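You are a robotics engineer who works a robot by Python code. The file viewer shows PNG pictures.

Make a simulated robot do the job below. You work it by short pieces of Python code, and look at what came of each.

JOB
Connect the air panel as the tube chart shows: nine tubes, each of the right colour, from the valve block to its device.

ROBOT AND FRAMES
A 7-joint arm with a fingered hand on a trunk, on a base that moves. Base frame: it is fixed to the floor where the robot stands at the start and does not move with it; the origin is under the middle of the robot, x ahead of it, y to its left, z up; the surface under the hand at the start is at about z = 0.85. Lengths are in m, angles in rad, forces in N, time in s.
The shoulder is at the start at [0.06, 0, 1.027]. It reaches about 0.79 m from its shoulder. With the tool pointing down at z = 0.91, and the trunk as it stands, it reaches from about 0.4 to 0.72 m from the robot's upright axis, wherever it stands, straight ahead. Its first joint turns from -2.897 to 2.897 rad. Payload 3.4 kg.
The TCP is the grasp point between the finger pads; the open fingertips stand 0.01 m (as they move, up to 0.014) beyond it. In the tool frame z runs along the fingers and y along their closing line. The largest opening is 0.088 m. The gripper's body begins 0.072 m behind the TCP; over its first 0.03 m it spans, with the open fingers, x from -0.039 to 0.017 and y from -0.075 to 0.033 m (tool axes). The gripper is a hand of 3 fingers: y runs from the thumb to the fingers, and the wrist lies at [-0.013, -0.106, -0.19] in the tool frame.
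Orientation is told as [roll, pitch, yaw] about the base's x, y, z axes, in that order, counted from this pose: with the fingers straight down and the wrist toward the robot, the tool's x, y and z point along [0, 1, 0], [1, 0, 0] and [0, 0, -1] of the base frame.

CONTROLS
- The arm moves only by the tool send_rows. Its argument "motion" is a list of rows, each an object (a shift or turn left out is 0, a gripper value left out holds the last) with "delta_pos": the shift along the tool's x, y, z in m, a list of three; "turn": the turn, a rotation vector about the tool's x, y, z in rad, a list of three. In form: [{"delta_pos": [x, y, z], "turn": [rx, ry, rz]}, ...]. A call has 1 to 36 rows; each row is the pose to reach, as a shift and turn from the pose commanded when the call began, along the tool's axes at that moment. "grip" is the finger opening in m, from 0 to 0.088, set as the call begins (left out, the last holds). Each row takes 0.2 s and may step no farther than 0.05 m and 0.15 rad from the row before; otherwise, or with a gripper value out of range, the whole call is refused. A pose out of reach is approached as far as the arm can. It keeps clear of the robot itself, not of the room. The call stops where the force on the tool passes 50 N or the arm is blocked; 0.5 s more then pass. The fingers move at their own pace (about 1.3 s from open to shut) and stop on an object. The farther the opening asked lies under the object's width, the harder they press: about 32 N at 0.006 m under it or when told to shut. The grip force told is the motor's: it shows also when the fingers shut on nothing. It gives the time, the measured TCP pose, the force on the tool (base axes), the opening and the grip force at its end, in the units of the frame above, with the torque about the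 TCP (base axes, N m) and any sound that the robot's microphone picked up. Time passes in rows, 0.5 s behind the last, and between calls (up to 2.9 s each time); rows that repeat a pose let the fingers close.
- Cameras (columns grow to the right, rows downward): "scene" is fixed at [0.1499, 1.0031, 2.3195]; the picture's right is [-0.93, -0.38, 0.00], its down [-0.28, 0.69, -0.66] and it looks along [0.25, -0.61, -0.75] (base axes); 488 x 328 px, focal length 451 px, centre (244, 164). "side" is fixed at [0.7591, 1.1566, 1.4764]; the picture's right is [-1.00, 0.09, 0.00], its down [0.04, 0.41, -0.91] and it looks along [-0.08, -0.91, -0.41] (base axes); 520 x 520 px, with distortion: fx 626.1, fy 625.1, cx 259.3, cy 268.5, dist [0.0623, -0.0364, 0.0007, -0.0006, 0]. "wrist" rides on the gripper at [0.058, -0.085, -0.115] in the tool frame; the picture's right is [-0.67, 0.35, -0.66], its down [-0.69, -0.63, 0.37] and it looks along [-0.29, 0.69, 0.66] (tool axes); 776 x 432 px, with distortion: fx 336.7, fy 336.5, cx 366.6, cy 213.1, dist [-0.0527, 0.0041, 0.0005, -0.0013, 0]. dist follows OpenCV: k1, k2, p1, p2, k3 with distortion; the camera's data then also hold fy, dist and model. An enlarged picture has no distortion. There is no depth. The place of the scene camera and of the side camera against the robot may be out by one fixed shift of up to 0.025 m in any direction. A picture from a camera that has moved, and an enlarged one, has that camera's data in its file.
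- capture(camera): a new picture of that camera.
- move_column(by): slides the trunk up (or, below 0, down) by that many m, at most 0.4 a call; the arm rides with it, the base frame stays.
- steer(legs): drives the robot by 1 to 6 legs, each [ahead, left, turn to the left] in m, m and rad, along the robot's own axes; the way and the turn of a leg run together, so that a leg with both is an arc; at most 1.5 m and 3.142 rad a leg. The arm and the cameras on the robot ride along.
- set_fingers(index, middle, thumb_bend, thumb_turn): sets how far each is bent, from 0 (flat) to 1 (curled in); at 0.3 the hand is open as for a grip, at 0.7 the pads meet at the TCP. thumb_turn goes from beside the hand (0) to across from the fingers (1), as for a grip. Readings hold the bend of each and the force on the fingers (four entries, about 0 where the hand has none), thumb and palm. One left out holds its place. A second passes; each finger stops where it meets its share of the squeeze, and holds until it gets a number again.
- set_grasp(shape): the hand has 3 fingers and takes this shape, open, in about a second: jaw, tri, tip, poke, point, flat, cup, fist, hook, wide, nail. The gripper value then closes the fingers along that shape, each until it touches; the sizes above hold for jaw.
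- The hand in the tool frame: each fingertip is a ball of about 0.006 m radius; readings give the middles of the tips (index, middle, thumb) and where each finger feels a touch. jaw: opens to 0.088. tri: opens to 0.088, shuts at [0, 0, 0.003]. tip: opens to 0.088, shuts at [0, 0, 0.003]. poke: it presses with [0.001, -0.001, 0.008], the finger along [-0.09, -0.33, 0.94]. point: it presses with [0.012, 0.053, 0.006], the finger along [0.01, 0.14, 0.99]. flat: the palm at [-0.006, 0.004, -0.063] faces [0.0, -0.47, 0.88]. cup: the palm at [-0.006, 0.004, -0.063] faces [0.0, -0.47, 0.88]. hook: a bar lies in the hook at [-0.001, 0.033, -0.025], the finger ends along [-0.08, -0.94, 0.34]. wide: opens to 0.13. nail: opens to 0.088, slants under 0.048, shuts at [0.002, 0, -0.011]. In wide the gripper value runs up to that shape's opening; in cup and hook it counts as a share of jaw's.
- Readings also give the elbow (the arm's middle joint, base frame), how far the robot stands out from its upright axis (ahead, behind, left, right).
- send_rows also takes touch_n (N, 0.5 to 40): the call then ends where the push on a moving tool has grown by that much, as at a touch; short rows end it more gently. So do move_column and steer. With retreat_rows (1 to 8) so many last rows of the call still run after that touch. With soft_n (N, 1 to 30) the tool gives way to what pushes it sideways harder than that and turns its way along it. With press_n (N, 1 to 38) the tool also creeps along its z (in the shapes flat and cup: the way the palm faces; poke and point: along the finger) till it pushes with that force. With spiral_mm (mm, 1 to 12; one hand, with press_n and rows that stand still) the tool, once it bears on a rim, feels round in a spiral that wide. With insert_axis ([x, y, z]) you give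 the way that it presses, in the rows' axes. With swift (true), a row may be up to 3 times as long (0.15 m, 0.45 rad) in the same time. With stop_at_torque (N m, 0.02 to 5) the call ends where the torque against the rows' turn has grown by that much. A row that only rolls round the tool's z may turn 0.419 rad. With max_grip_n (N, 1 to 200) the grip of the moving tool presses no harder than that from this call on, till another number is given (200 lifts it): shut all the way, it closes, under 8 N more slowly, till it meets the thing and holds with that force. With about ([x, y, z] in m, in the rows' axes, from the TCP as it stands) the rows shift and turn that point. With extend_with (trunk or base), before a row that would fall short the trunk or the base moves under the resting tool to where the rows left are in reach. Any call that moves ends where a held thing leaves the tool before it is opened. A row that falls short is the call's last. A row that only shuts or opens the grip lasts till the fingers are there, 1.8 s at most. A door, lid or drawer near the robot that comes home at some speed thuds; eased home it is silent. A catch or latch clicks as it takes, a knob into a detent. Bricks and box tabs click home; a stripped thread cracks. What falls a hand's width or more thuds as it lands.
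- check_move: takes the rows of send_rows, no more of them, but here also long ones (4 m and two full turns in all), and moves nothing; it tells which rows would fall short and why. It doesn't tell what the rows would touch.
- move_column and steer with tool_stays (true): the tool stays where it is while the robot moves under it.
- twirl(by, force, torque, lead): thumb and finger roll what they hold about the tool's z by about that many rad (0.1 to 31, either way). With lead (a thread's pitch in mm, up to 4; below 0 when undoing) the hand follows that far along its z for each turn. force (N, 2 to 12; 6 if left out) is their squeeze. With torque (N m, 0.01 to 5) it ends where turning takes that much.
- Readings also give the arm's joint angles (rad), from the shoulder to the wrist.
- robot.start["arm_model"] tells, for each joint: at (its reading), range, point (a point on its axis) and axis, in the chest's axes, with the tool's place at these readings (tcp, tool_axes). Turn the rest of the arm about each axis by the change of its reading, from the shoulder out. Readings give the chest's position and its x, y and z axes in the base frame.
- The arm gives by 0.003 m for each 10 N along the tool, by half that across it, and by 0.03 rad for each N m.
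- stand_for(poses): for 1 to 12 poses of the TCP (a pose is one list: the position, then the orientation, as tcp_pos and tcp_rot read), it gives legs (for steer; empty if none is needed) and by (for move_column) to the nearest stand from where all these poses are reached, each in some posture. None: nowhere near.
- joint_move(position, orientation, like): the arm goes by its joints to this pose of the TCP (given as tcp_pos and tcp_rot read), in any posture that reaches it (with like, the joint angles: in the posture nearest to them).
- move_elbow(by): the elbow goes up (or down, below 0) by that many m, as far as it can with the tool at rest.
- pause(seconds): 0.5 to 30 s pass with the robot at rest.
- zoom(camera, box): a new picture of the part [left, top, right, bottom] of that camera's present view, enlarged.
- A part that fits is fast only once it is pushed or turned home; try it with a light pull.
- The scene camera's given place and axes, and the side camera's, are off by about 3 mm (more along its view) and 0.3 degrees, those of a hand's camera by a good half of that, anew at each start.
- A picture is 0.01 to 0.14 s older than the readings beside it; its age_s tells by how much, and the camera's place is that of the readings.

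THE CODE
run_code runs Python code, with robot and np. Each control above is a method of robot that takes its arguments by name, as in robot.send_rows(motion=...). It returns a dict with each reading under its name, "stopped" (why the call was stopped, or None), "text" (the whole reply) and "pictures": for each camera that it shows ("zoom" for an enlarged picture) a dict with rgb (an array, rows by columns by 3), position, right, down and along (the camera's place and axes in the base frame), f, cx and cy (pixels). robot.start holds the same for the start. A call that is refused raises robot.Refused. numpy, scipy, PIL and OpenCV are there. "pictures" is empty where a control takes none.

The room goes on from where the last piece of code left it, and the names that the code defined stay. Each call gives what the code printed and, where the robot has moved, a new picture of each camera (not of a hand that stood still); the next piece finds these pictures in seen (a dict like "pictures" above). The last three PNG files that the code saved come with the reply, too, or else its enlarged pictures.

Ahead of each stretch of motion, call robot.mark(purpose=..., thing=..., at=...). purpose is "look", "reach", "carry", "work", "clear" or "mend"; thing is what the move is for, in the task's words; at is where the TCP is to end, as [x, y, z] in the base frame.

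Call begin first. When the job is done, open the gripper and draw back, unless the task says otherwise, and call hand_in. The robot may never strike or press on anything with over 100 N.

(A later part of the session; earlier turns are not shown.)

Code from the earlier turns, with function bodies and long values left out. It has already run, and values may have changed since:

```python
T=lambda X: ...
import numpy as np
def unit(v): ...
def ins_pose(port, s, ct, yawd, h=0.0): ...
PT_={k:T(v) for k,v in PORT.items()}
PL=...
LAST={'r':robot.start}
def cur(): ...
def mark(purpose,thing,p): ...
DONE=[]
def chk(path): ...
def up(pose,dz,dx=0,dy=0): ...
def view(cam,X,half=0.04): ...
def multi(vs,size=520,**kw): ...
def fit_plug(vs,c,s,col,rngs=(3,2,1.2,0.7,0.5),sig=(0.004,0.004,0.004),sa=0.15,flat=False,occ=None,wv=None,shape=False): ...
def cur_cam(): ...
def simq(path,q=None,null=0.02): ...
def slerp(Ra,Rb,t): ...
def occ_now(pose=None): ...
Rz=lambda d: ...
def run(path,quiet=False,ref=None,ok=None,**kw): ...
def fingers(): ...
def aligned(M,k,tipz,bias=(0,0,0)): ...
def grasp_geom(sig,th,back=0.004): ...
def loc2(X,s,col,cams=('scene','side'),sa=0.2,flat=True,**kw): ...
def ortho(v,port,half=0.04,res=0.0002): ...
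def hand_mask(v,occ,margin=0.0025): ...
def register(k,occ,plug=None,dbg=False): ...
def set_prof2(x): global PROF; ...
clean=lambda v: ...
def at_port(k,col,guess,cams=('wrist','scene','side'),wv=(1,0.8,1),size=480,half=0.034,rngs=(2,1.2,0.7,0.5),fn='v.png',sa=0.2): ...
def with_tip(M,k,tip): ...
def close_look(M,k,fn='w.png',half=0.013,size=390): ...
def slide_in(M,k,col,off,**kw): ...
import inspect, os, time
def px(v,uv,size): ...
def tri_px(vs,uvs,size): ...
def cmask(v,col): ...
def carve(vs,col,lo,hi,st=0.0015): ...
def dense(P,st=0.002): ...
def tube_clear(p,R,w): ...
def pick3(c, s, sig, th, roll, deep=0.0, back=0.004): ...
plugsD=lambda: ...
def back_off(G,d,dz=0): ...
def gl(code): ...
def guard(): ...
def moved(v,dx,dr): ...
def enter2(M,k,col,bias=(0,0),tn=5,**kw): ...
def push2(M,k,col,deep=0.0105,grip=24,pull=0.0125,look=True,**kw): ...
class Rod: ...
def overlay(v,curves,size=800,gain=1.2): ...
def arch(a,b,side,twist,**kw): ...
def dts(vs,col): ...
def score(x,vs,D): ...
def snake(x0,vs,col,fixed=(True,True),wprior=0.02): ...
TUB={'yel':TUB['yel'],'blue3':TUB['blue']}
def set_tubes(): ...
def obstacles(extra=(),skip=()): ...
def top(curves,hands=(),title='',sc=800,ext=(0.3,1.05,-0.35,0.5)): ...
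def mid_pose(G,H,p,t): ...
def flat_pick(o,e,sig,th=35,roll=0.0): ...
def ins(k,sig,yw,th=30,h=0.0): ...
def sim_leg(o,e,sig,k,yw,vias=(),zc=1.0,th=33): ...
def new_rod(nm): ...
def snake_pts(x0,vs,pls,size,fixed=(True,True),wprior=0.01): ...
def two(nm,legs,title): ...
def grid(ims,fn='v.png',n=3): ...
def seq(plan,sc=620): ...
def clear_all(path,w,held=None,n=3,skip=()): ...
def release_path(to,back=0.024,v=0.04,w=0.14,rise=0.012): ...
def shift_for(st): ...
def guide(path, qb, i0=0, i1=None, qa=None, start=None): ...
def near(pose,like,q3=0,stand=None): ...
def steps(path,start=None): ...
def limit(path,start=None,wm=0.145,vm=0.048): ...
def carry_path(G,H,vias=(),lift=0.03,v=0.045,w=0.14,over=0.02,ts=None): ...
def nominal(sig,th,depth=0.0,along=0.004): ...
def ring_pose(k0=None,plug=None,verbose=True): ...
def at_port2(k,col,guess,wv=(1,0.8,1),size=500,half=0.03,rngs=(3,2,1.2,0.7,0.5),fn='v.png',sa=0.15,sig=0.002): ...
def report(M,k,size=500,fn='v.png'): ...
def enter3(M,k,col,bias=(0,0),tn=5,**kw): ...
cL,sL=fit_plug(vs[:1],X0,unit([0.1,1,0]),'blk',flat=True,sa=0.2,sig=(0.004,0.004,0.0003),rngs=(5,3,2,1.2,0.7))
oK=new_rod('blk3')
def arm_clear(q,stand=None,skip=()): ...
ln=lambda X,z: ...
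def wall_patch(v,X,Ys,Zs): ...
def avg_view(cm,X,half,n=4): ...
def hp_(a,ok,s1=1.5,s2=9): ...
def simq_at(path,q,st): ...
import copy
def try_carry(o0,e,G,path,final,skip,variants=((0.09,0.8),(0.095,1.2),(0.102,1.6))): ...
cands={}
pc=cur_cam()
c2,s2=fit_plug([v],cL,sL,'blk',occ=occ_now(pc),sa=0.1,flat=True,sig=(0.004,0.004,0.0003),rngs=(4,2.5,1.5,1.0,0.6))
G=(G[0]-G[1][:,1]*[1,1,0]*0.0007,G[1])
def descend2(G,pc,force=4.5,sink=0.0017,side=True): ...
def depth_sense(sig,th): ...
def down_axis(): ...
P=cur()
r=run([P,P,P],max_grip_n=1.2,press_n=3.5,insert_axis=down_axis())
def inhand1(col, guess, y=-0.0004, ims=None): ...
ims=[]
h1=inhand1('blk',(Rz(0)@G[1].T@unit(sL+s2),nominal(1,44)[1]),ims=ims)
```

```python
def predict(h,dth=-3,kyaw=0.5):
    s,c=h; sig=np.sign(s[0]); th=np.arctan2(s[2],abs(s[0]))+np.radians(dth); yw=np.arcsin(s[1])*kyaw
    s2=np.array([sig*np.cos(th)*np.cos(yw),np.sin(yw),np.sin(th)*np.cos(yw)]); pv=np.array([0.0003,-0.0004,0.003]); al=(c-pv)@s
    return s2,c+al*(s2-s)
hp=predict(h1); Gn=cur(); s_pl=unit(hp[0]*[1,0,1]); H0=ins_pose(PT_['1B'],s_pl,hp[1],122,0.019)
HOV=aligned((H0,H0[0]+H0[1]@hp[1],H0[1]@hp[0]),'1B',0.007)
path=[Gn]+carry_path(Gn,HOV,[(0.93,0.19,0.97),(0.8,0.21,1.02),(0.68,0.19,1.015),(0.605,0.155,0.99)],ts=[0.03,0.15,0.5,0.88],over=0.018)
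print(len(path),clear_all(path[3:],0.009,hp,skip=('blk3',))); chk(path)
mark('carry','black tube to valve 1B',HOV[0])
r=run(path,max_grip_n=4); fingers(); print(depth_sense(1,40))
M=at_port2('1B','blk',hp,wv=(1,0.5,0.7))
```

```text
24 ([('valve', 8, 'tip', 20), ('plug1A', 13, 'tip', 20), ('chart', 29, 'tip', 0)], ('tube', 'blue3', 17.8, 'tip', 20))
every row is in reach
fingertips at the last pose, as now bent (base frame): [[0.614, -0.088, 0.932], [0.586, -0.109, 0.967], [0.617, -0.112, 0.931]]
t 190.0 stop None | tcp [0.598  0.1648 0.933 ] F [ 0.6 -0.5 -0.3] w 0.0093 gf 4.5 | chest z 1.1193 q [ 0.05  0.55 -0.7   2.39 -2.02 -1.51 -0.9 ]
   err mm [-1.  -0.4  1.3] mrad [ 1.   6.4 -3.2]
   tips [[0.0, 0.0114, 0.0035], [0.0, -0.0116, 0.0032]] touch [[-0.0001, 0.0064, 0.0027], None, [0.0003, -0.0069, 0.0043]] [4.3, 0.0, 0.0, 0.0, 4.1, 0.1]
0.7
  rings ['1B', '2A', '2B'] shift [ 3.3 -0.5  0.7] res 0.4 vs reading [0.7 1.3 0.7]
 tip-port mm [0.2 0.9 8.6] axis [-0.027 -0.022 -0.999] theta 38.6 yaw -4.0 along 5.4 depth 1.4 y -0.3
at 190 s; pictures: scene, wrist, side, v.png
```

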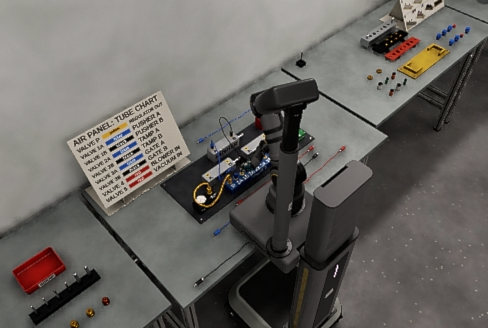

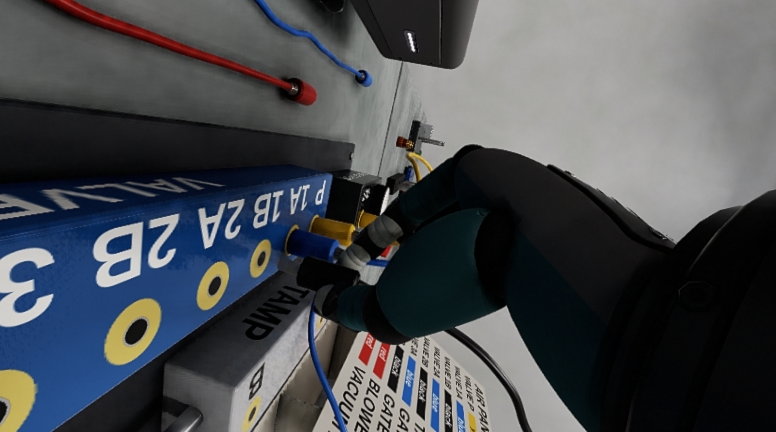

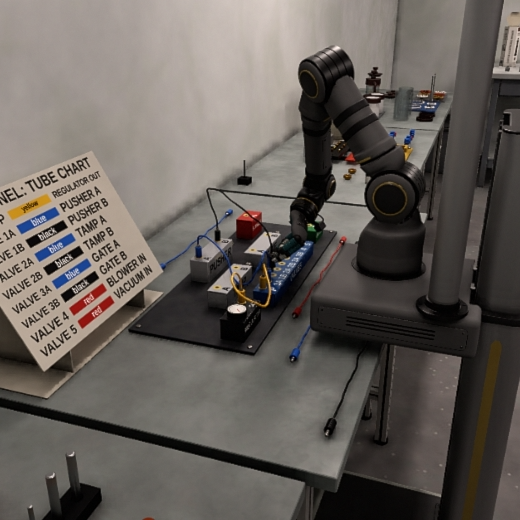

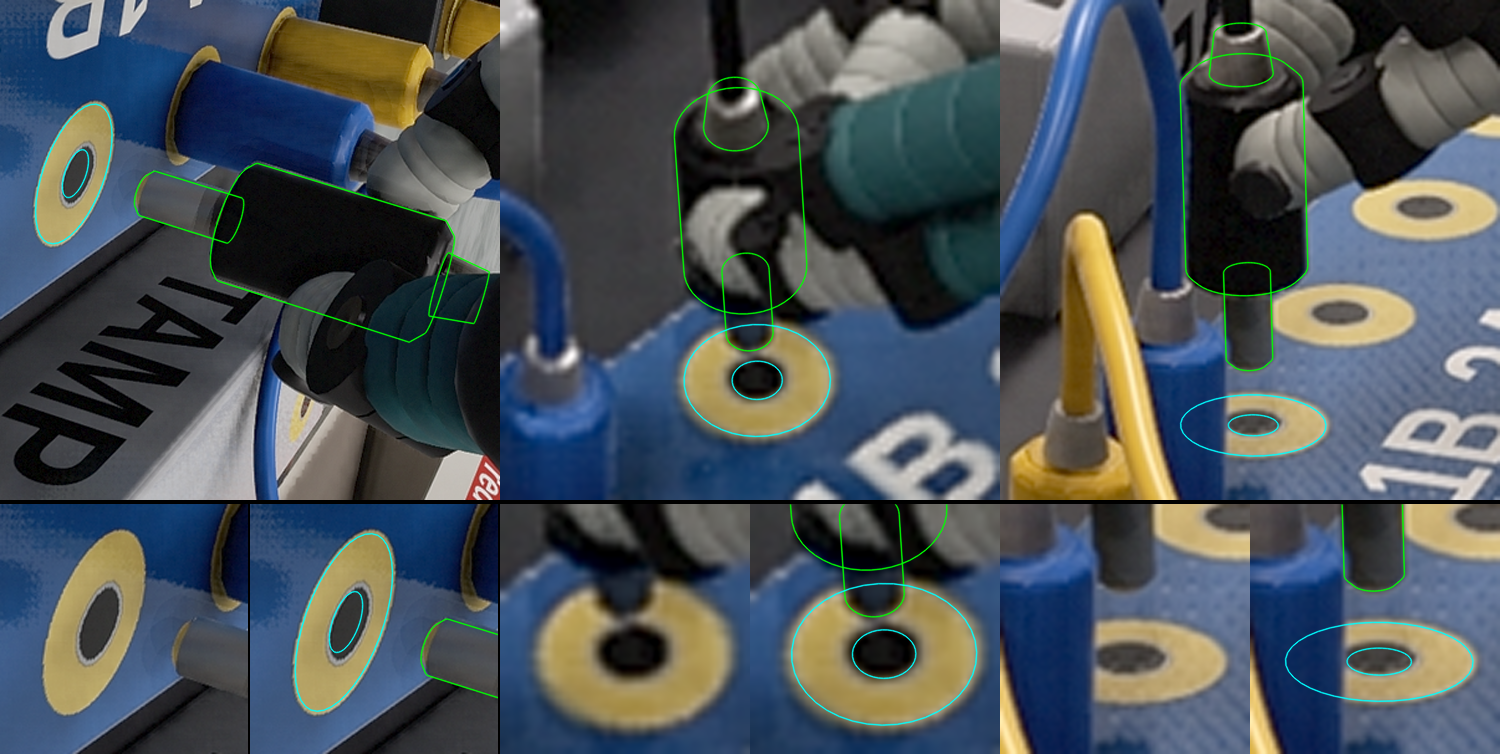

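```python
mark('work','black tube into valve 1B',M[0][0]-[0,0,0.02])
M=enter3(M,'1B','blk',bias=(-0.2,-0.1),wv=(1,0.5,0.7),size=420); print(depth_sense(1,38))
```

```text
t 191.4 stop None | tcp [0.5962 0.1631 0.918 ] F [-0.3  0.5  5. ] w 0.0093 gf 4.5 | chest z 1.1194 q [ 0.1   0.62 -0.66  2.38 -1.99 -1.53 -1.  ]
   err mm [-1.3 -1.3 -1.2] mrad [-2.5 -3.2  1.6]
   tips [[0.0, 0.0114, 0.0035], [-0.0007, -0.0108, 0.0031]] touch [[-0.0002, 0.0073, 0.003], None, [-0.0006, -0.0072, 0.0034]] [4.6, 0.0, 0.0, 0.0, 4.3, 0.0]
  rings ['1B', '2A', '2B'] shift [ 1.1 -1.  -0.1] res 0.2 vs reading [0.4 1.5 2.1]
 tip-port mm [ 0.1  0.  -3.2] axis [ 0.035 -0.006 -0.999] theta 39.9 yaw -5.1 along 3.8 depth 1.6 y -0.2
0.8
at 191 s; pictures: scene, wrist, side, v.png
```

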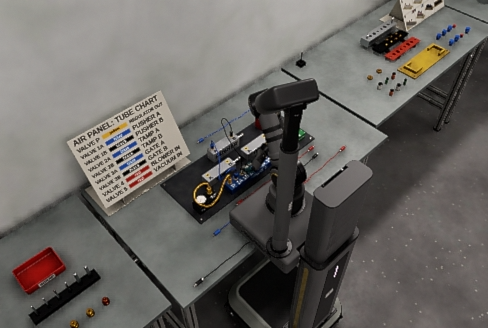

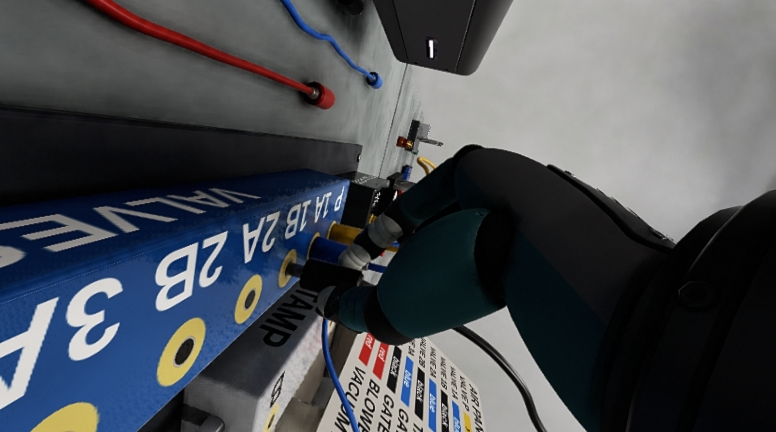

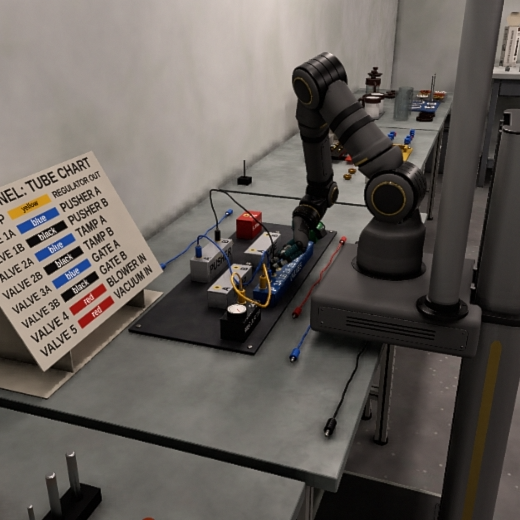

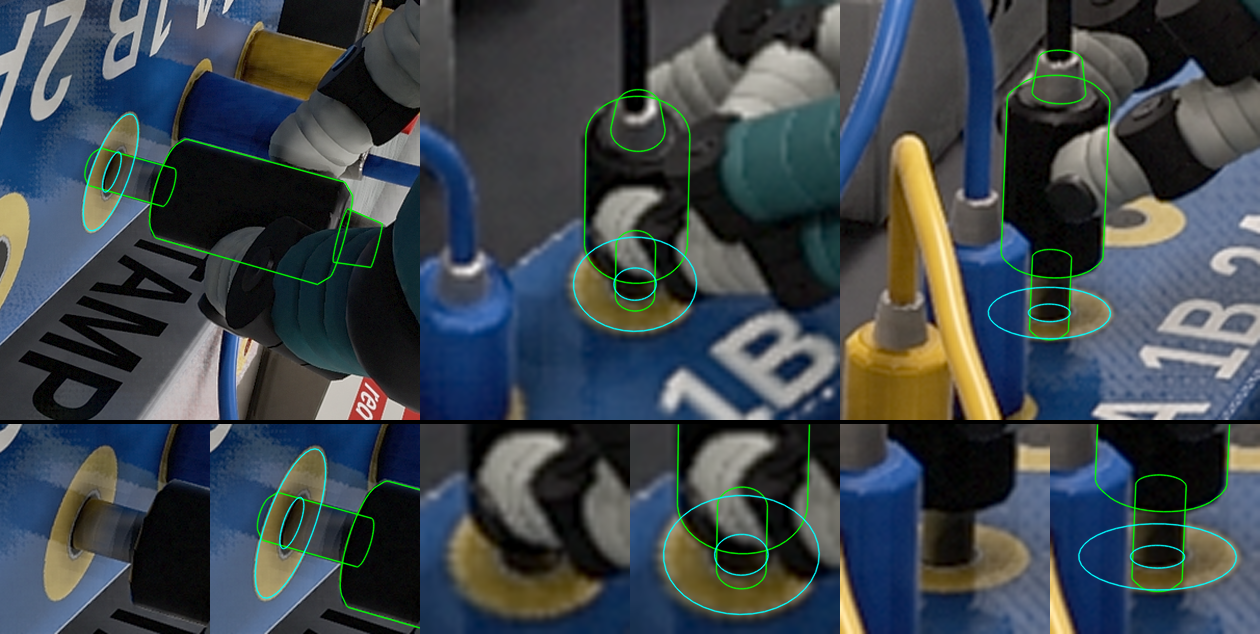

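```python
def push3(M,k,col,deep=0.0095,grip=26,pull=0.012,adv=0.0006,**kw):
    (p,R),c,s=M; left=(c+s*0.025)[2]-PT_[k][2]+0.012; D=left+deep
    lat=-(c-PT_[k])*[1,1,0]*0.8+unit(R[:,2]*[1,1,0])*adv
    path=[(p+lat*min(1,2*f)+[0,0,-D*f],R) for f in(0.1,0.42,0.78,1.0,1.0)]
    if pull: path+=[(p+lat+[0,0,-D+pull*f],R) for f in(0.6,1.0)]
    r=run(path,ref=M[0],max_grip_n=grip); fingers(); snap=[l for l in r['text'].split('\n') if 'heard' in l or 'stopped' in l]; print('  ',snap)
    pc=cur(); g=(pc[1].T@[0,0,-1.],pc[1].T@(PT_[k]+[0,0,0.013]-pc[0]))
    return snap,at_port2(k,col,g,**kw)
sn,M2=push3(M,'1B','blk',size=380,wv=(1,0.5,0.7))
```

```text
t 193.2 stop stopped in row 7: the held thing left the tool; the commanded pose is now the measured one | tcp [0.5963 0.1557 0.9052] F [-2.2 -4.4  2.2] w 0.0074 gf 5.0 | chest z 1.1194 q [ 0.14  0.7  -0.63  2.35 -1.96 -1.53 -1.04]
   err mm [-1.5 -9.  -8.7] mrad [ 0.6  3.8 -7.7]
Traceback (most recent call last):
  File "code129", line 10, in <module>
    sn,M2=push3(M,'1B','blk',size=380,wv=(1,0.5,0.7))
          ~~~~~^^^^^^^^^^^^^^^^^^^^^^^^^^^^^^^^^^^^^^
  File "code129", line 7, in push3
    r=run(path,ref=M[0],max_grip_n=grip); fingers(); snap=[l for l in r['text'].split('\n') if 'heard' in l or 'stopped' in l]; print('  ',snap)
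  File "code35", line 6, in run
    if r['stopped'] and not('touch_n' in kw and 'as much as was asked' in r['stopped']) and not ok: raise RuntimeError(r['stopped'])
                                                                                                    ^^^^^^^^^^^^^^^^^^^^^^^^^^^^^^^^
RuntimeError: stopped in row 7: the held thing left the tool; the commanded pose is now the measured one
at 193 s; pictures: scene, wrist, side
```

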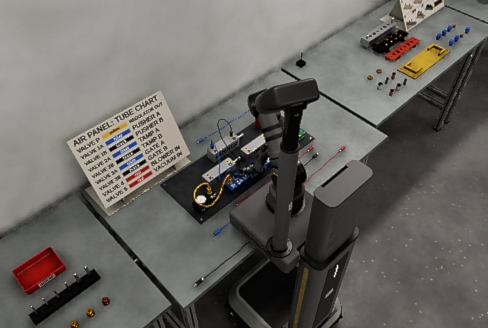

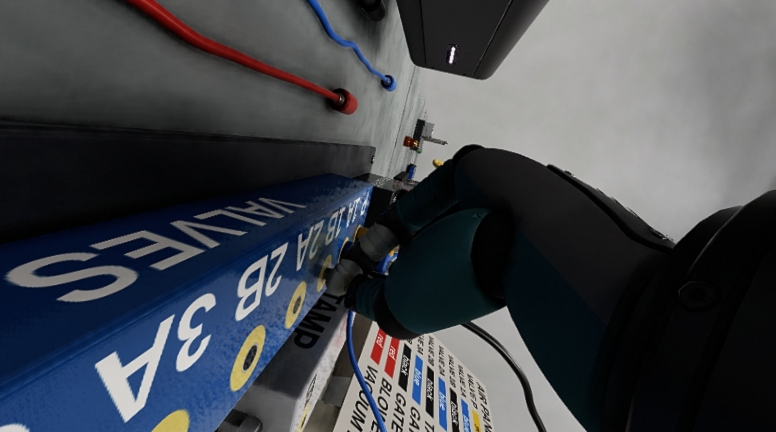

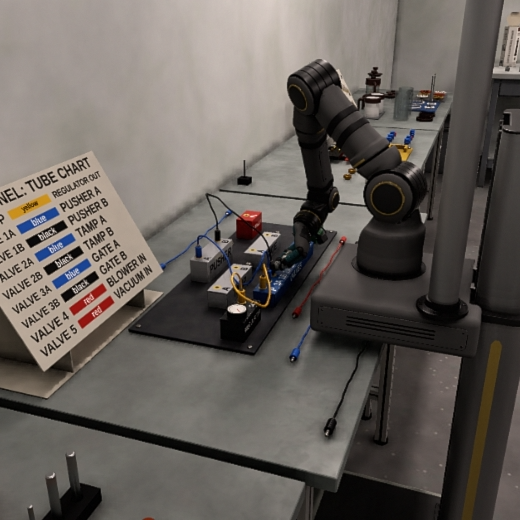

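```python
r=LAST['r']; print([l for l in r['text'].split('\n') if 'heard' in l or 'stopped' in l]); fingers()
vs=[view(cm,PT_['1B']+[0,0,0.014],0.03) for cm in('wrist','scene','side')]
grid(multi(vs,480,gain=1.5)+multi(vs,480,plugs=[(PT_['1B']+[0,0,0.013],np.array([0,0,-1.]))],gain=1.5))
```

```text
['stopped in row 7: the held thing left the tool; the commanded pose is now the measured one']
   tips [[0.0032, -0.004, -0.0021], [-0.006, -0.0002, -0.0019]] touch None [0.0, 0.1, 0.0, 0.1, 0.0, 0.1]
at 193 s; pictures: v.png
```

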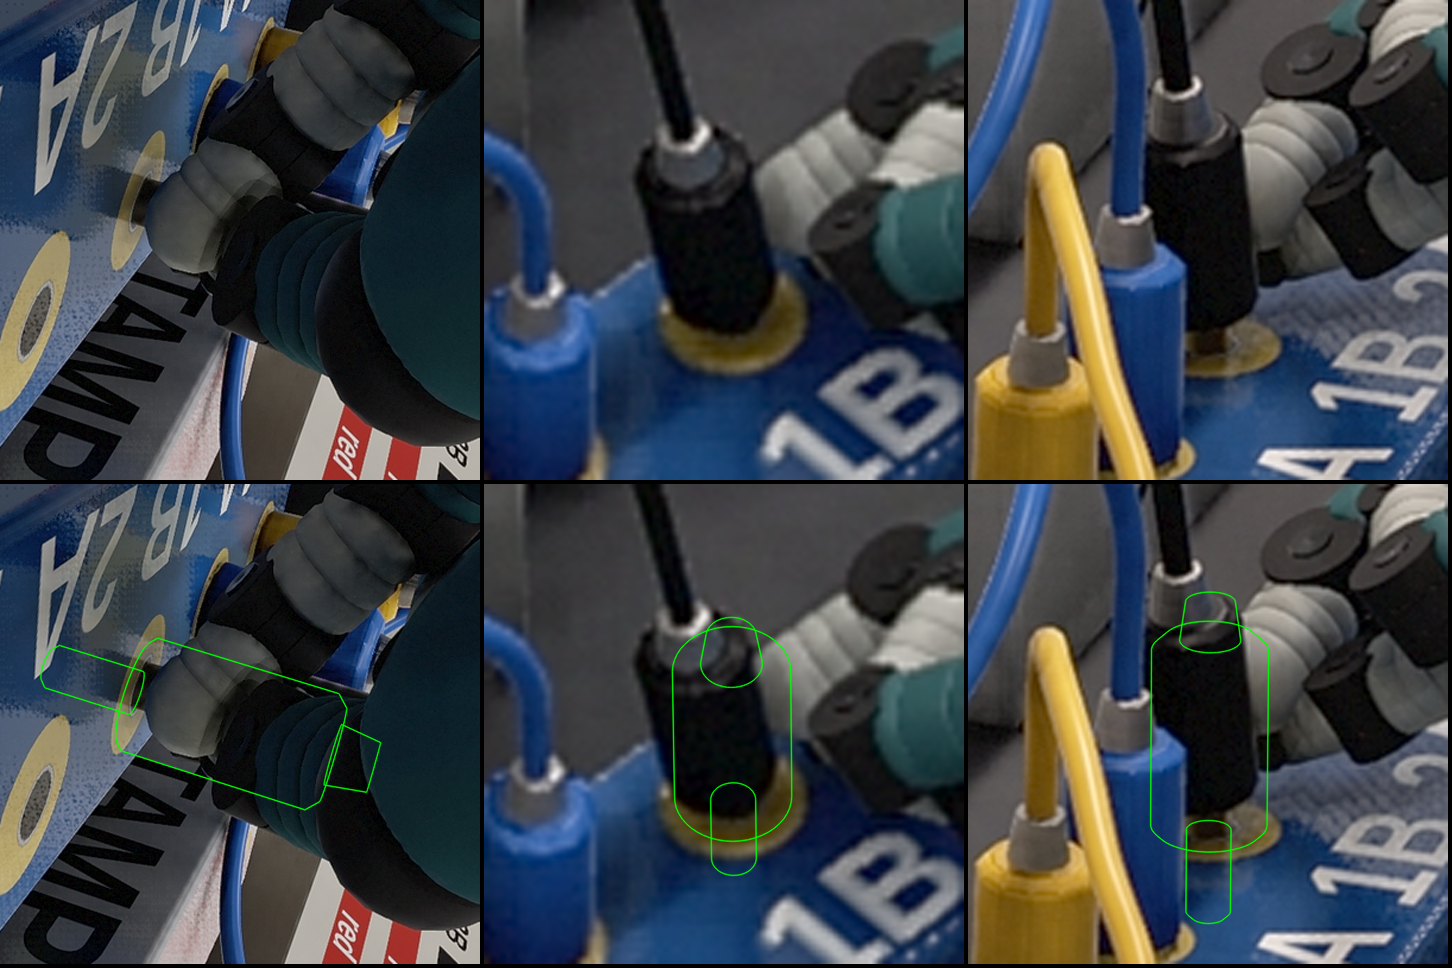

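```python
s0=unit([-0.09,-0.08,-1]); c0=PT_['1B']+[0,0,-0.007]-s0*0.025
cP,sP=fit_plug(vs[1:],c0,s0,'blk',occ=None,sa=0.05,sig=(0.001,0.001,0.002),rngs=(1.5,1,0.6)); print((cP+sP*0.025-PT_['1B'])*1e3,sP)
grid(multi(vs[1:],380,plugs=[(cP,sP)],gain=1.5))
def regrip_pose(k,sig,yw,c,th=52,depth=-0.0015,along=0.0055):
    hs=nominal(sig,th,depth,along); P=ins_pose(PT_[k],*hs,yw,0.0); return (P[0]+(c-PT_[k]-[0,0,0.013]),P[1])
for yw in(122,135):
    RG=regrip_pose('1B',1,yw,cP); print(yw,clear_all([RG,up(RG,-0.008)],0.02),simq([RG])[-1].round(2))
print(clear_all([cur()],0.008,n=5))
```

```text
[ 0.1296 -0.1243 -6.1283] [-0.0649 -0.1068 -0.9922]
122 ([('plug1A', 4, 'tip', 1), ('valve', 10, 'tip', 1), ('plugP', 37, 'tip', 0)], ('tube', 'blue3', 11.6, 'tip', 0)) [-0.05  0.45 -0.67  2.39 -2.08 -1.31 -0.68  0.  ]
135 ([('plug1A', 7, 'tip', 0), ('valve', 10, 'tip', 1), ('tamp', 39, 'tip', 1)], ('tube', 'blue3', 14.4, 'tip', 0)) [-0.06  0.52 -0.64  2.27 -2.21 -1.39 -0.72  0.  ]
([('valve', 4, 'tip', 0), ('plug1A', 22, 'tip', 0), ('plate', 40, 'tip', 0), ('table', 46, 'tip', 0), ('tamp', 50, 'tip', 0)], ('tube', 'blue3', 33.5, 'index', 0))
at 193 s; pictures: v.png
```

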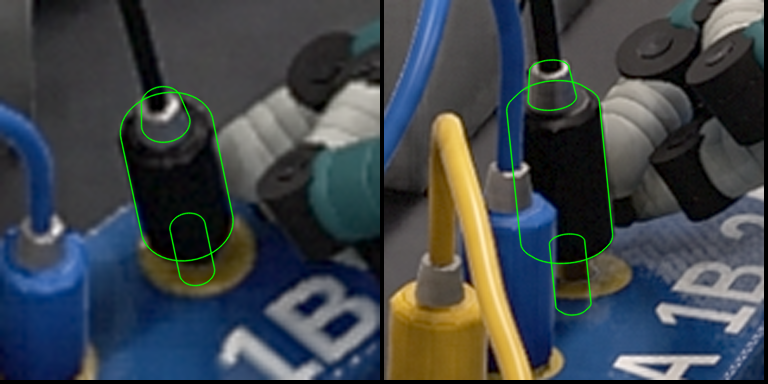

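```python
RG=regrip_pose('1B',1,133,cP-sP*0.0055+[0,0,-0.0055]); P=cur(); zh=unit(P[1][:,2]*[1,1,0])
path=limit([(P[0]-zh*0.003+[0,0,0.003],P[1]),(P[0]-zh*0.003+[0,0,0.012],slerp(P[1],RG[1],0.35)),(np.r_[P[0][:2]*0.75+RG[0][:2]*0.25,RG[0][2]],slerp(P[1],RG[1],0.7)),(np.r_[P[0][:2]*0.3+RG[0][:2]*0.7,RG[0][2]],RG[1]),RG])
print(len(path),clear_all(path,0.02))
mark('mend','black tube in valve 1B',RG[0]); r=run(path,grip=0.02); fingers()
P=cur(); M=at_port2('1B','blk',(P[1].T@sP,P[1].T@(cP-P[0])),size=420,wv=(1,0.5,0.7))
```

```text
5 ([('plug1A', 5, 'tip', 4), ('valve', 6, 'tip', 0), ('plugP', 38, 'tip', 4)], ('tube', 'blue3', 13.3, 'tip', 4))
t 195.6 stop None | tcp [0.6033 0.1729 0.9191] F [-0.  -0.2  0.2] w 0.0202 gf 0.1 | chest z 1.1193 q [-0.12  0.52 -0.7   2.29 -2.17 -1.39 -0.72]
   err mm [ 0.9  2.9 -0.4] mrad [-5.8  0.3  8.5]
   tips [[0.0, 0.016, 0.0032], [0.0003, -0.017, 0.0028]] touch None [0.0, 0.0, 0.0, 0.0, 0.0, 0.1]
  rings ['1B', '2A', '2B', 'TA'] shift [ 2.4 -0.   0.1] res 0.7 vs reading [-0.2  1.1 -0.2]
 tip-port mm [-0.1  0.8 -5.6] axis [-0.053 -0.054 -0.997] theta 47.9 yaw -0.0 along 5.0 depth -5.9 y -2.9
at 196 s; pictures: scene, wrist, side, v.png
```

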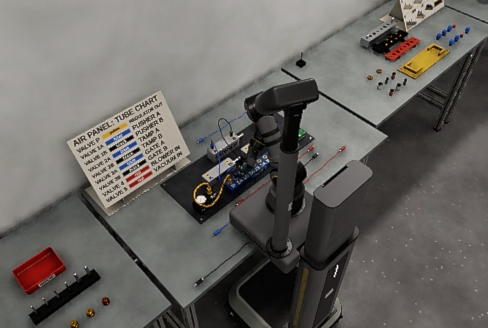

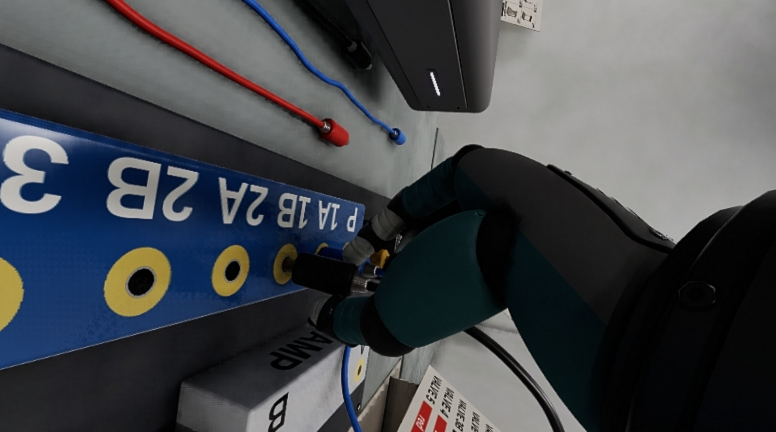

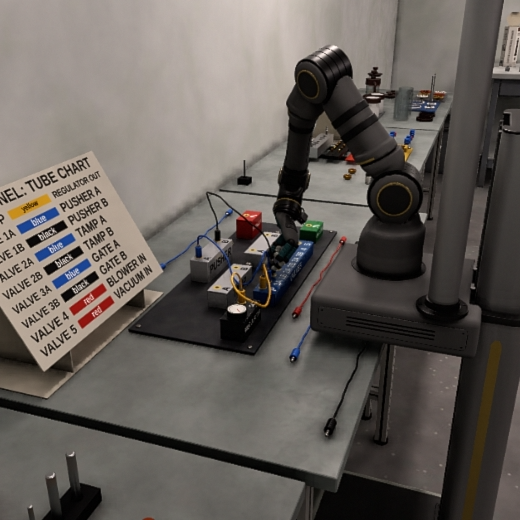

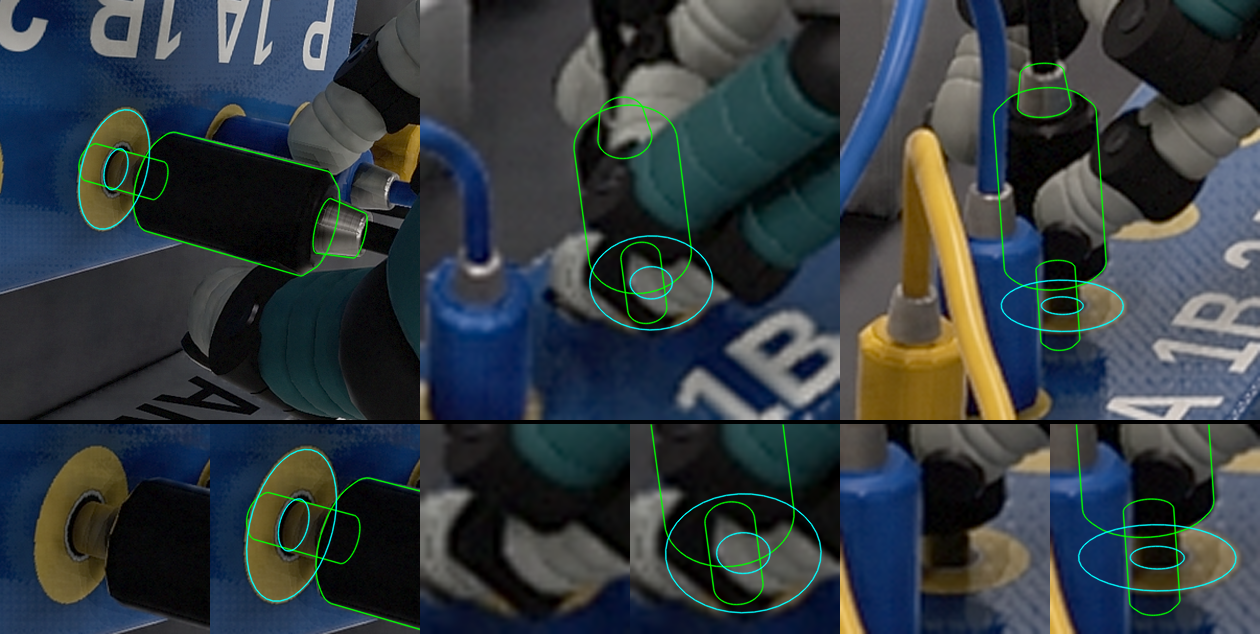

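```python
def place_on(M,sig,depth=-0.0012,along=0.006):
    (p,R),c,s=M; st=R.T@s; g=unit(np.cross(st,[0,1,0])); g*=np.sign(g[2]); ct=np.array([0.0003,-0.0004,0.003])+along*st+depth*g
    return (c-R@ct,R)
P2=place_on(M,1); print((P2[0]-M[0][0])*1e3)
r=run([P2],ref=M[0])
P=cur(); M=at_port2('1B','blk',(P2[1].T@M[2],P2[1].T@(M[1]-P2[0])),size=380,wv=(1,0.3,0.6))
```

```text
[-1.4475 -4.8567  1.5946]
t 196.2 stop None | tcp [0.6018 0.1687 0.9206] F [ 0.6  0.2 -1. ] w 0.0202 gf 0.1 | chest z 1.1193 q [-0.11  0.52 -0.7   2.29 -2.18 -1.4  -0.73]
   err mm [ 0.1 -0.4  0.1] mrad [-0.9 -0.8  2.6]
  rings ['1B', '2A', '2B', 'TA'] shift [ 1.6  0.7 -0.8] res 0.4 vs reading [-0.1  0.9  0.1]
 tip-port mm [ 0.2  0.7 -5.6] axis [-0.046 -0.052 -0.998] theta 48.1 yaw -0.2 along 6.3 depth -1.9 y -0.9
at 196 s; pictures: scene, wrist, side, v.png
```

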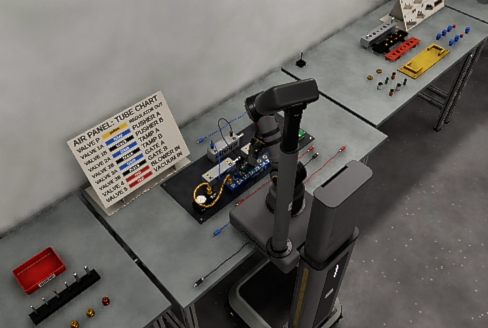

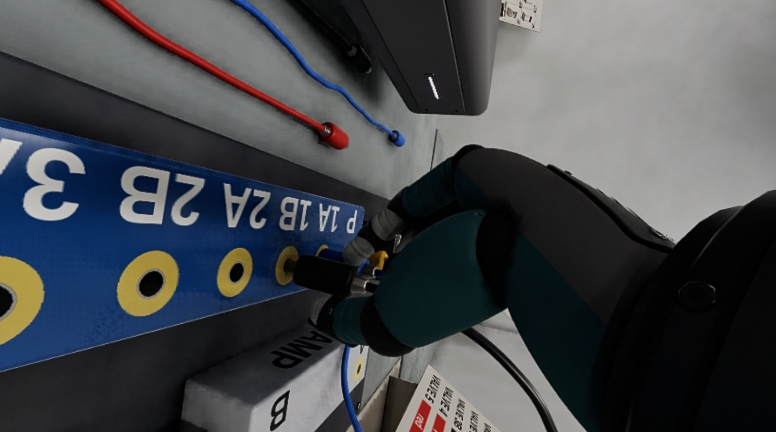

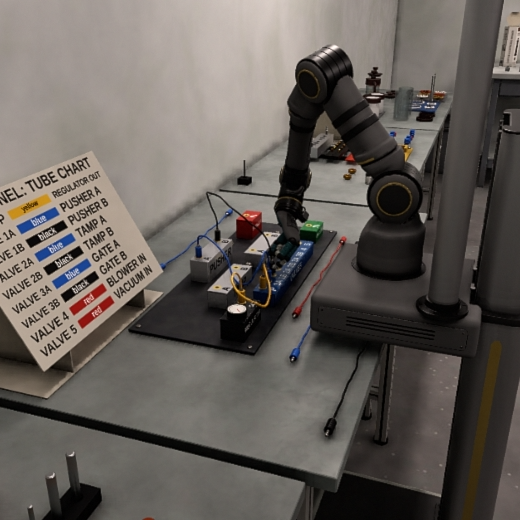

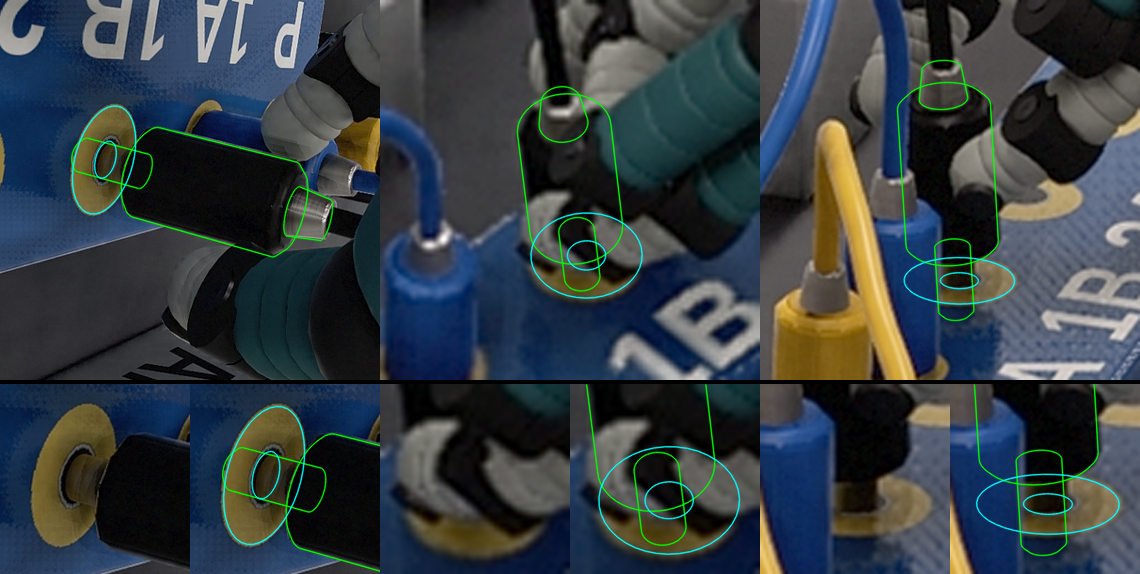

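```python
def close_push(M,k,col,extra=0.0095,grip=27,pull=0.0125,**kw):
    (p,R),c,s=M; left=(c+s*0.025)[2]-PT_[k][2]+0.012; D=left+extra; lat=-(c-s*0.005-PT_[k])*[1,1,0]*0.8
    path=[(p,R)]*2+[(p+lat*min(1,0.3+2*f)+[0,0,-D*f],R) for f in(0.03,0.25,0.55,0.85,1,1)]+[(p+lat+[0,0,-D+pull*f],R) for f in(0.55,1)]
    r=run(path,ref=M[0],grip=0.0,max_grip_n=grip,ok=True); fingers(); snap=[l for l in r['text'].split('\n') if 'heard' in l or 'stopped' in l]; print('  ',snap)
    pc=cur(); return snap,at_port2(k,col,(pc[1].T@[0,0,-1.],pc[1].T@(PT_[k]+[0,0,0.013]-pc[0])),**kw)
mark('work','black tube into valve 1B',M[0][0]-[0,0,0.006])
sn,M2=close_push(M,'1B','blk',size=380,wv=(1,0.3,0.6))
```

```text
t 199.3 stop None | tcp [0.6014 0.1661 0.9148] F [ 0.6 -1.3 -3.3] w 0.0082 gf 26.8 | chest z 1.119 q [-0.1   0.55 -0.69  2.28 -2.17 -1.4  -0.74]
   err mm [ 0.9 -1.7 -2.5] mrad [-4.   2.1  2.8]
   tips [[0.0012, 0.0088, 0.0031], [-0.0006, -0.0106, 0.0026]] touch [[0.0007, 0.0081, 0.0035], None, [-0.002, -0.0063, 0.0026]] [24.3, 0.0, 0.0, 0.1, 24.8, 0.0]
   ['heard: snap']
  reg 0.80 [-1.9  0.3  0. ]  rings ['2A', '2B', 'TA', '1B'] shift [ 1.8 -0.2 -0.2] res 0.4 vs reading [ 0.1  1.6 -0.1]
 tip-port mm [  0.    0.5 -10.8] axis [-0.01  -0.008 -1.   ] theta 51.5 yaw 0.2 along 5.4 depth -2.4 y 0.1
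at 199 s; pictures: scene, wrist, side, v.png
```

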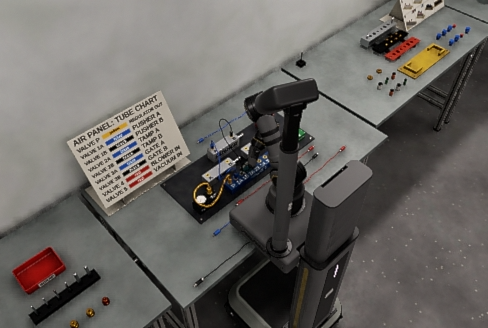

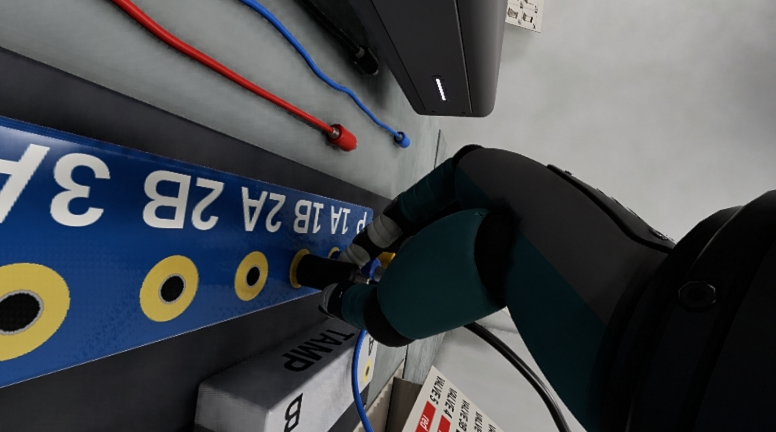

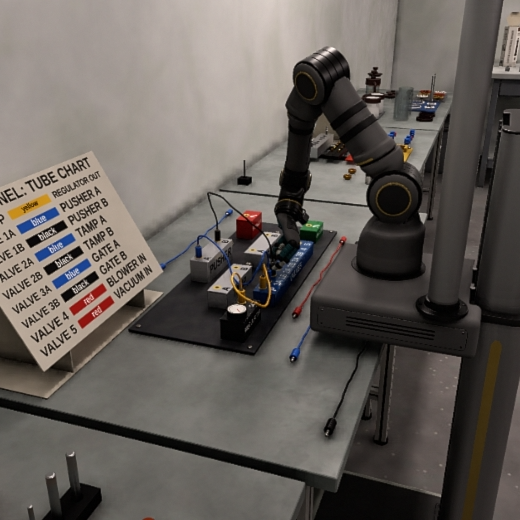

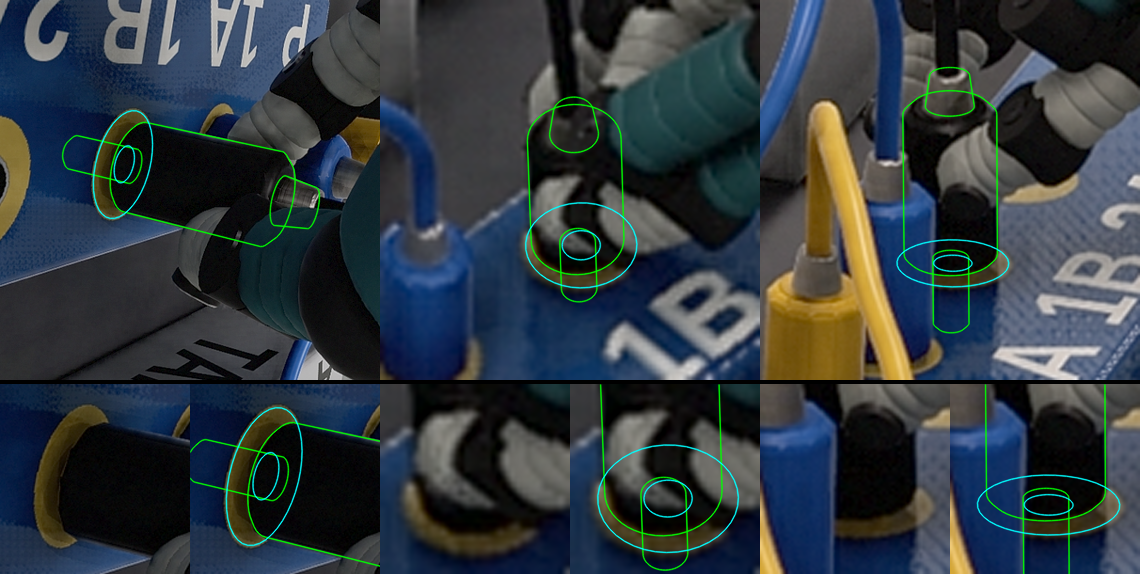

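```python
DONE.append('1B'); guard()
for f in os.listdir('.'):
    if f.endswith('.png'): os.remove(f)
oK2=try_carry(oK,0,G,cands['d'],up(HOV,-0.018),('blk3',),variants=((0.098,1.2),))[0]
vw=[view(cm,np.array([0.68,0.17,0.96]),0.17) for cm in('scene','side')]
grid([overlay(v,[(oK2.x,(255,0,0)),(TUB['blue3'],(0,255,0))],size=700) for v in vw])
```

```text
at 199 s; pictures: v.png
```

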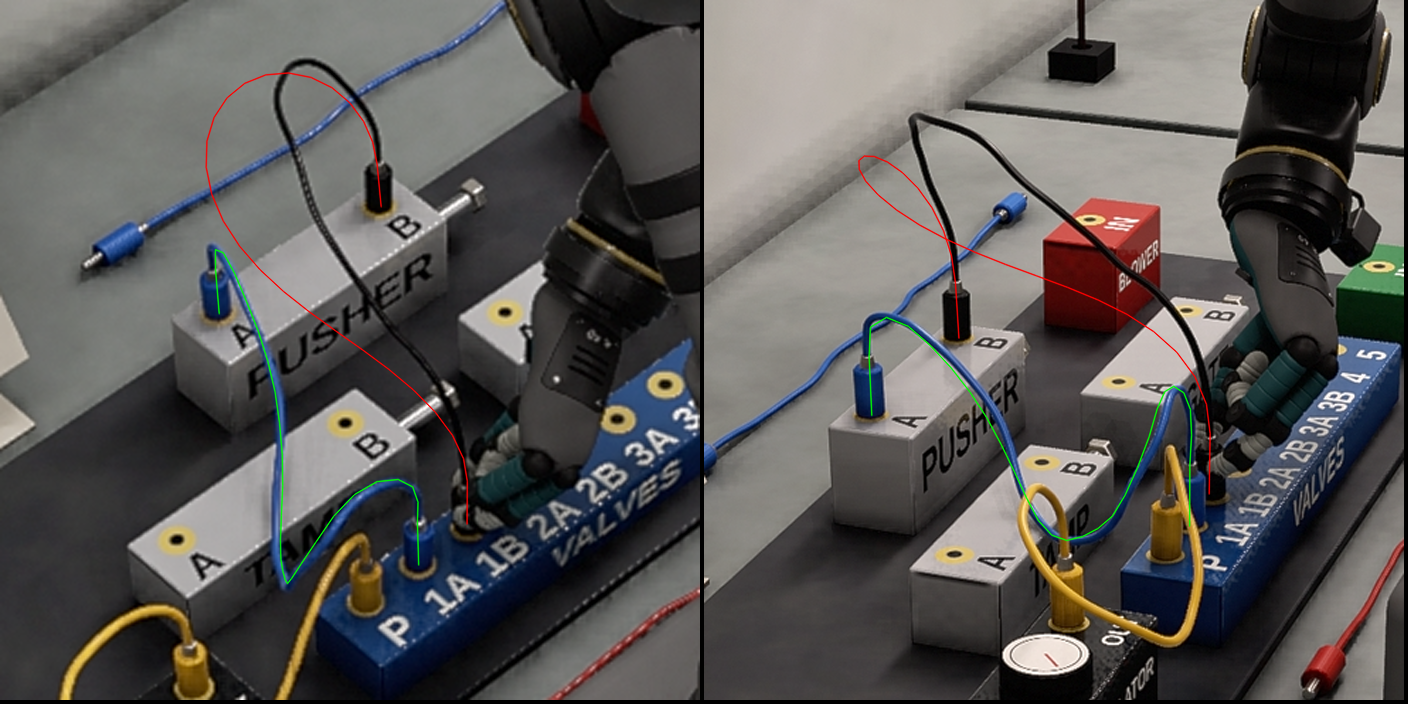

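```python
TUB['blk3']=snake_pts(oK2.x,vw,[[(380,160),(370,115),(340,75),(305,61),(283,75),(279,105),(295,150),(310,205),(335,255),(375,305),(420,360),(450,400),(460,450)],
 [(253,283),(247,245),(228,200),(215,160),(210,122),(218,117),(250,128),(295,153),(345,205),(410,255),(460,300),(490,355),(505,420)]],700); set_tubes(); print(TUB['blk3'][2:-2:3].round(3))
for nm,Y0 in(('blue1',None),):
    cR,sR,v1=loc2(PL[nm][1],[0,-1,0],'blue',cams=('scene',)); cL,sL,v2=loc2(PL[nm][0],[0,1,0],'blue')
grid(multi(v1,300,plugs=[(cR,sR)])+multi(v2,300,plugs=[(cL,sL)]),'w.png')
def sim_plan(nm,legs,th=44,variants=((0.09,0.8),(0.1,1.2),(0.108,1.6)),o0=None):
    res=[]; D0=list(DONE)
    for Lg,gj in variants:
        o=new_rod(nm) if o0 is None else copy.deepcopy(o0); o.EI=Lg**3; o.GJ=gj*Lg**3/0.405; o.obs=obstacles(skip=(nm,)); xs=[]; Hs=[]
        for e,sig,k,yw,vias,ts in legs:
            G_=flat_pick(o,e,sig,th); H_=ins(k,sig,yw,th-3,0.018); p=carry_path(G_,H_,vias,ts=ts); o.carry(e,[G_]+p+[up(H_,-0.018)],settle=160); xs.append(o.x.copy()); Hs.append(up(H_,-0.018))
            if len(res)==1: print('  ',k,len(p),clear_all(p[3:]+[Hs[-1]],0.012,None,skip=(nm,)),'free' ,o.plug(1-e)[0].round(3),o.plug(1-e)[1].round(2))
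        res.append((xs,o))
    cols=((255,0,0),(0,0,0),(0,0,255)); print('  zmax',[o.x[:,2].max().round(2) for _,o in res],'twist',[np.degrees(o.th).round() for _,o in res])
    return top([(xs[0],(255,170,170)) for xs,_ in res]+[(o.x,c) for (_,o),c in zip(res,cols)],Hs,nm+' '+' '.join('LR'[l[0]]+'>'+l[2] for l in legs),sc=600,ext=(0.3,0.95,-0.3,0.55)),res
ims=[]
for legs in ([(1,-1,'2A',-18,[(0.53,0.04,0.96)],[0.5]),(0,1,'TA',-20,[(0.52,0.42,0.99),(0.64,0.38,1.02)],[0.3,0.8])],
             [(1,-1,'2A',-18,[(0.53,0.04,0.96)],[0.5]),(0,1,'TA',-20,[(0.53,0.47,0.98),(0.68,0.44,1.0),(0.70,0.33,0.97)],[0.25,0.6,0.9])],
             [(0,1,'TA',-20,[(0.52,0.42,0.99),(0.64,0.38,1.02)],[0.3,0.8]),(1,-1,'2A',-18,[(0.52,0.07,0.97)],[0.5])],
             [(0,1,'TA',-20,[(0.52,0.42,0.99),(0.64,0.38,1.02)],[0.3,0.8]),(1,-1,'2A',-18,[(0.47,0.15,0.97),(0.52,0.2,1.0)],[0.3,0.7])]):
    ims.append(sim_plan('blue1',legs)[0])
grid(ims,n=4)
```

```text
[[0.606 0.166 0.947]
 [0.63  0.172 0.999]
 [0.676 0.18  1.037]
 [0.724 0.163 1.055]
 [0.752 0.142 1.021]
 [0.769 0.132 1.041]
 [0.764 0.104 1.05 ]
 [0.783 0.081 1.015]
 [0.78  0.063 0.964]]
plug [ 0.4898 -0.0191  0.8585] [ 0. -1.  0.]
plug [0.4726 0.4175 0.8581] [-0.0403  0.9992  0.0025]
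   2A 14 ([('valve', 11, 'tip', 11), ('plug1B', 19, 'tip', 11), ('gate', 43, 'middle', 11)], ('tube', 'blk3', 25.3, 'tip', 10)) free [0.476 0.423 0.857] [0.1  0.99 0.05]
   TA 15 ([('tamp', 11, 'tip', 12), ('gauge', 34, 'camera', 12), ('reg', 37, 'camera', 12)], ('tube', 'yel', 4.3, 'tip', 4)) free [0.601 0.133 0.906] [ 0.    0.01 -1.  ]
  zmax [np.float64(1.0), np.float64(1.07), np.float64(1.08)] twist [np.float64(-123.0), np.float64(-132.0), np.float64(-129.0)]
   2A 14 ([('valve', 11, 'tip', 11), ('plug1B', 19, 'tip', 11), ('gate', 43, 'middle', 11)], ('tube', 'blk3', 25.3, 'tip', 10)) free [0.476 0.423 0.857] [0.1  0.99 0.05]
   TA 14 ([('tamp', 11, 'tip', 11), ('gauge', 34, 'camera', 11), ('reg', 37, 'camera', 11)], ('tube', 'yel', 12.7, 'middle', 0)) free [0.601 0.133 0.906] [ 0.    0.01 -1.  ]
  zmax [np.float64(1.0), np.float64(1.07), np.float64(1.08)] twist [np.float64(-123.0), np.float64(-132.0), np.float64(-129.0)]
   TA 15 ([('tamp', 11, 'tip', 12), ('gauge', 34, 'camera', 12), ('reg', 37, 'camera', 12)], ('tube', 'yel', 4.0, 'tip', 4)) free [0.499 0.035 0.857] [-0.26 -0.97  0.05]
   2A 14 ([('valve', 11, 'tip', 11), ('plug1B', 19, 'tip', 11), ('gate', 43, 'middle', 11)], ('tube', 'blk3', 25.3, 'tip', 10)) free [0.689 0.278 0.912] [-0.   -0.01 -1.  ]
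  zmax [np.float64(1.01), np.float64(1.08), np.float64(1.08)] twist [np.float64(76.0), np.float64(82.0), np.float64(67.0)]
   TA 15 ([('tamp', 11, 'tip', 12), ('gauge', 34, 'camera', 12), ('reg', 37, 'camera', 12)], ('tube', 'yel', 4.0, 'tip', 4)) free [0.499 0.035 0.857] [-0.26 -0.97  0.05]
   2A 14 ([('valve', 11, 'tip', 11), ('plug1B', 19, 'tip', 11), ('gate', 43, 'middle', 11)], ('tube', 'blk3', 19.0, 'tip', 8)) free [0.689 0.278 0.912] [-0.   -0.01 -1.  ]
  zmax [np.float64(1.01), np.float64(1.08), np.float64(1.08)] twist [np.float64(76.0), np.float64(82.0), np.float64(67.0)]
at 199 s; pictures: w.png
```

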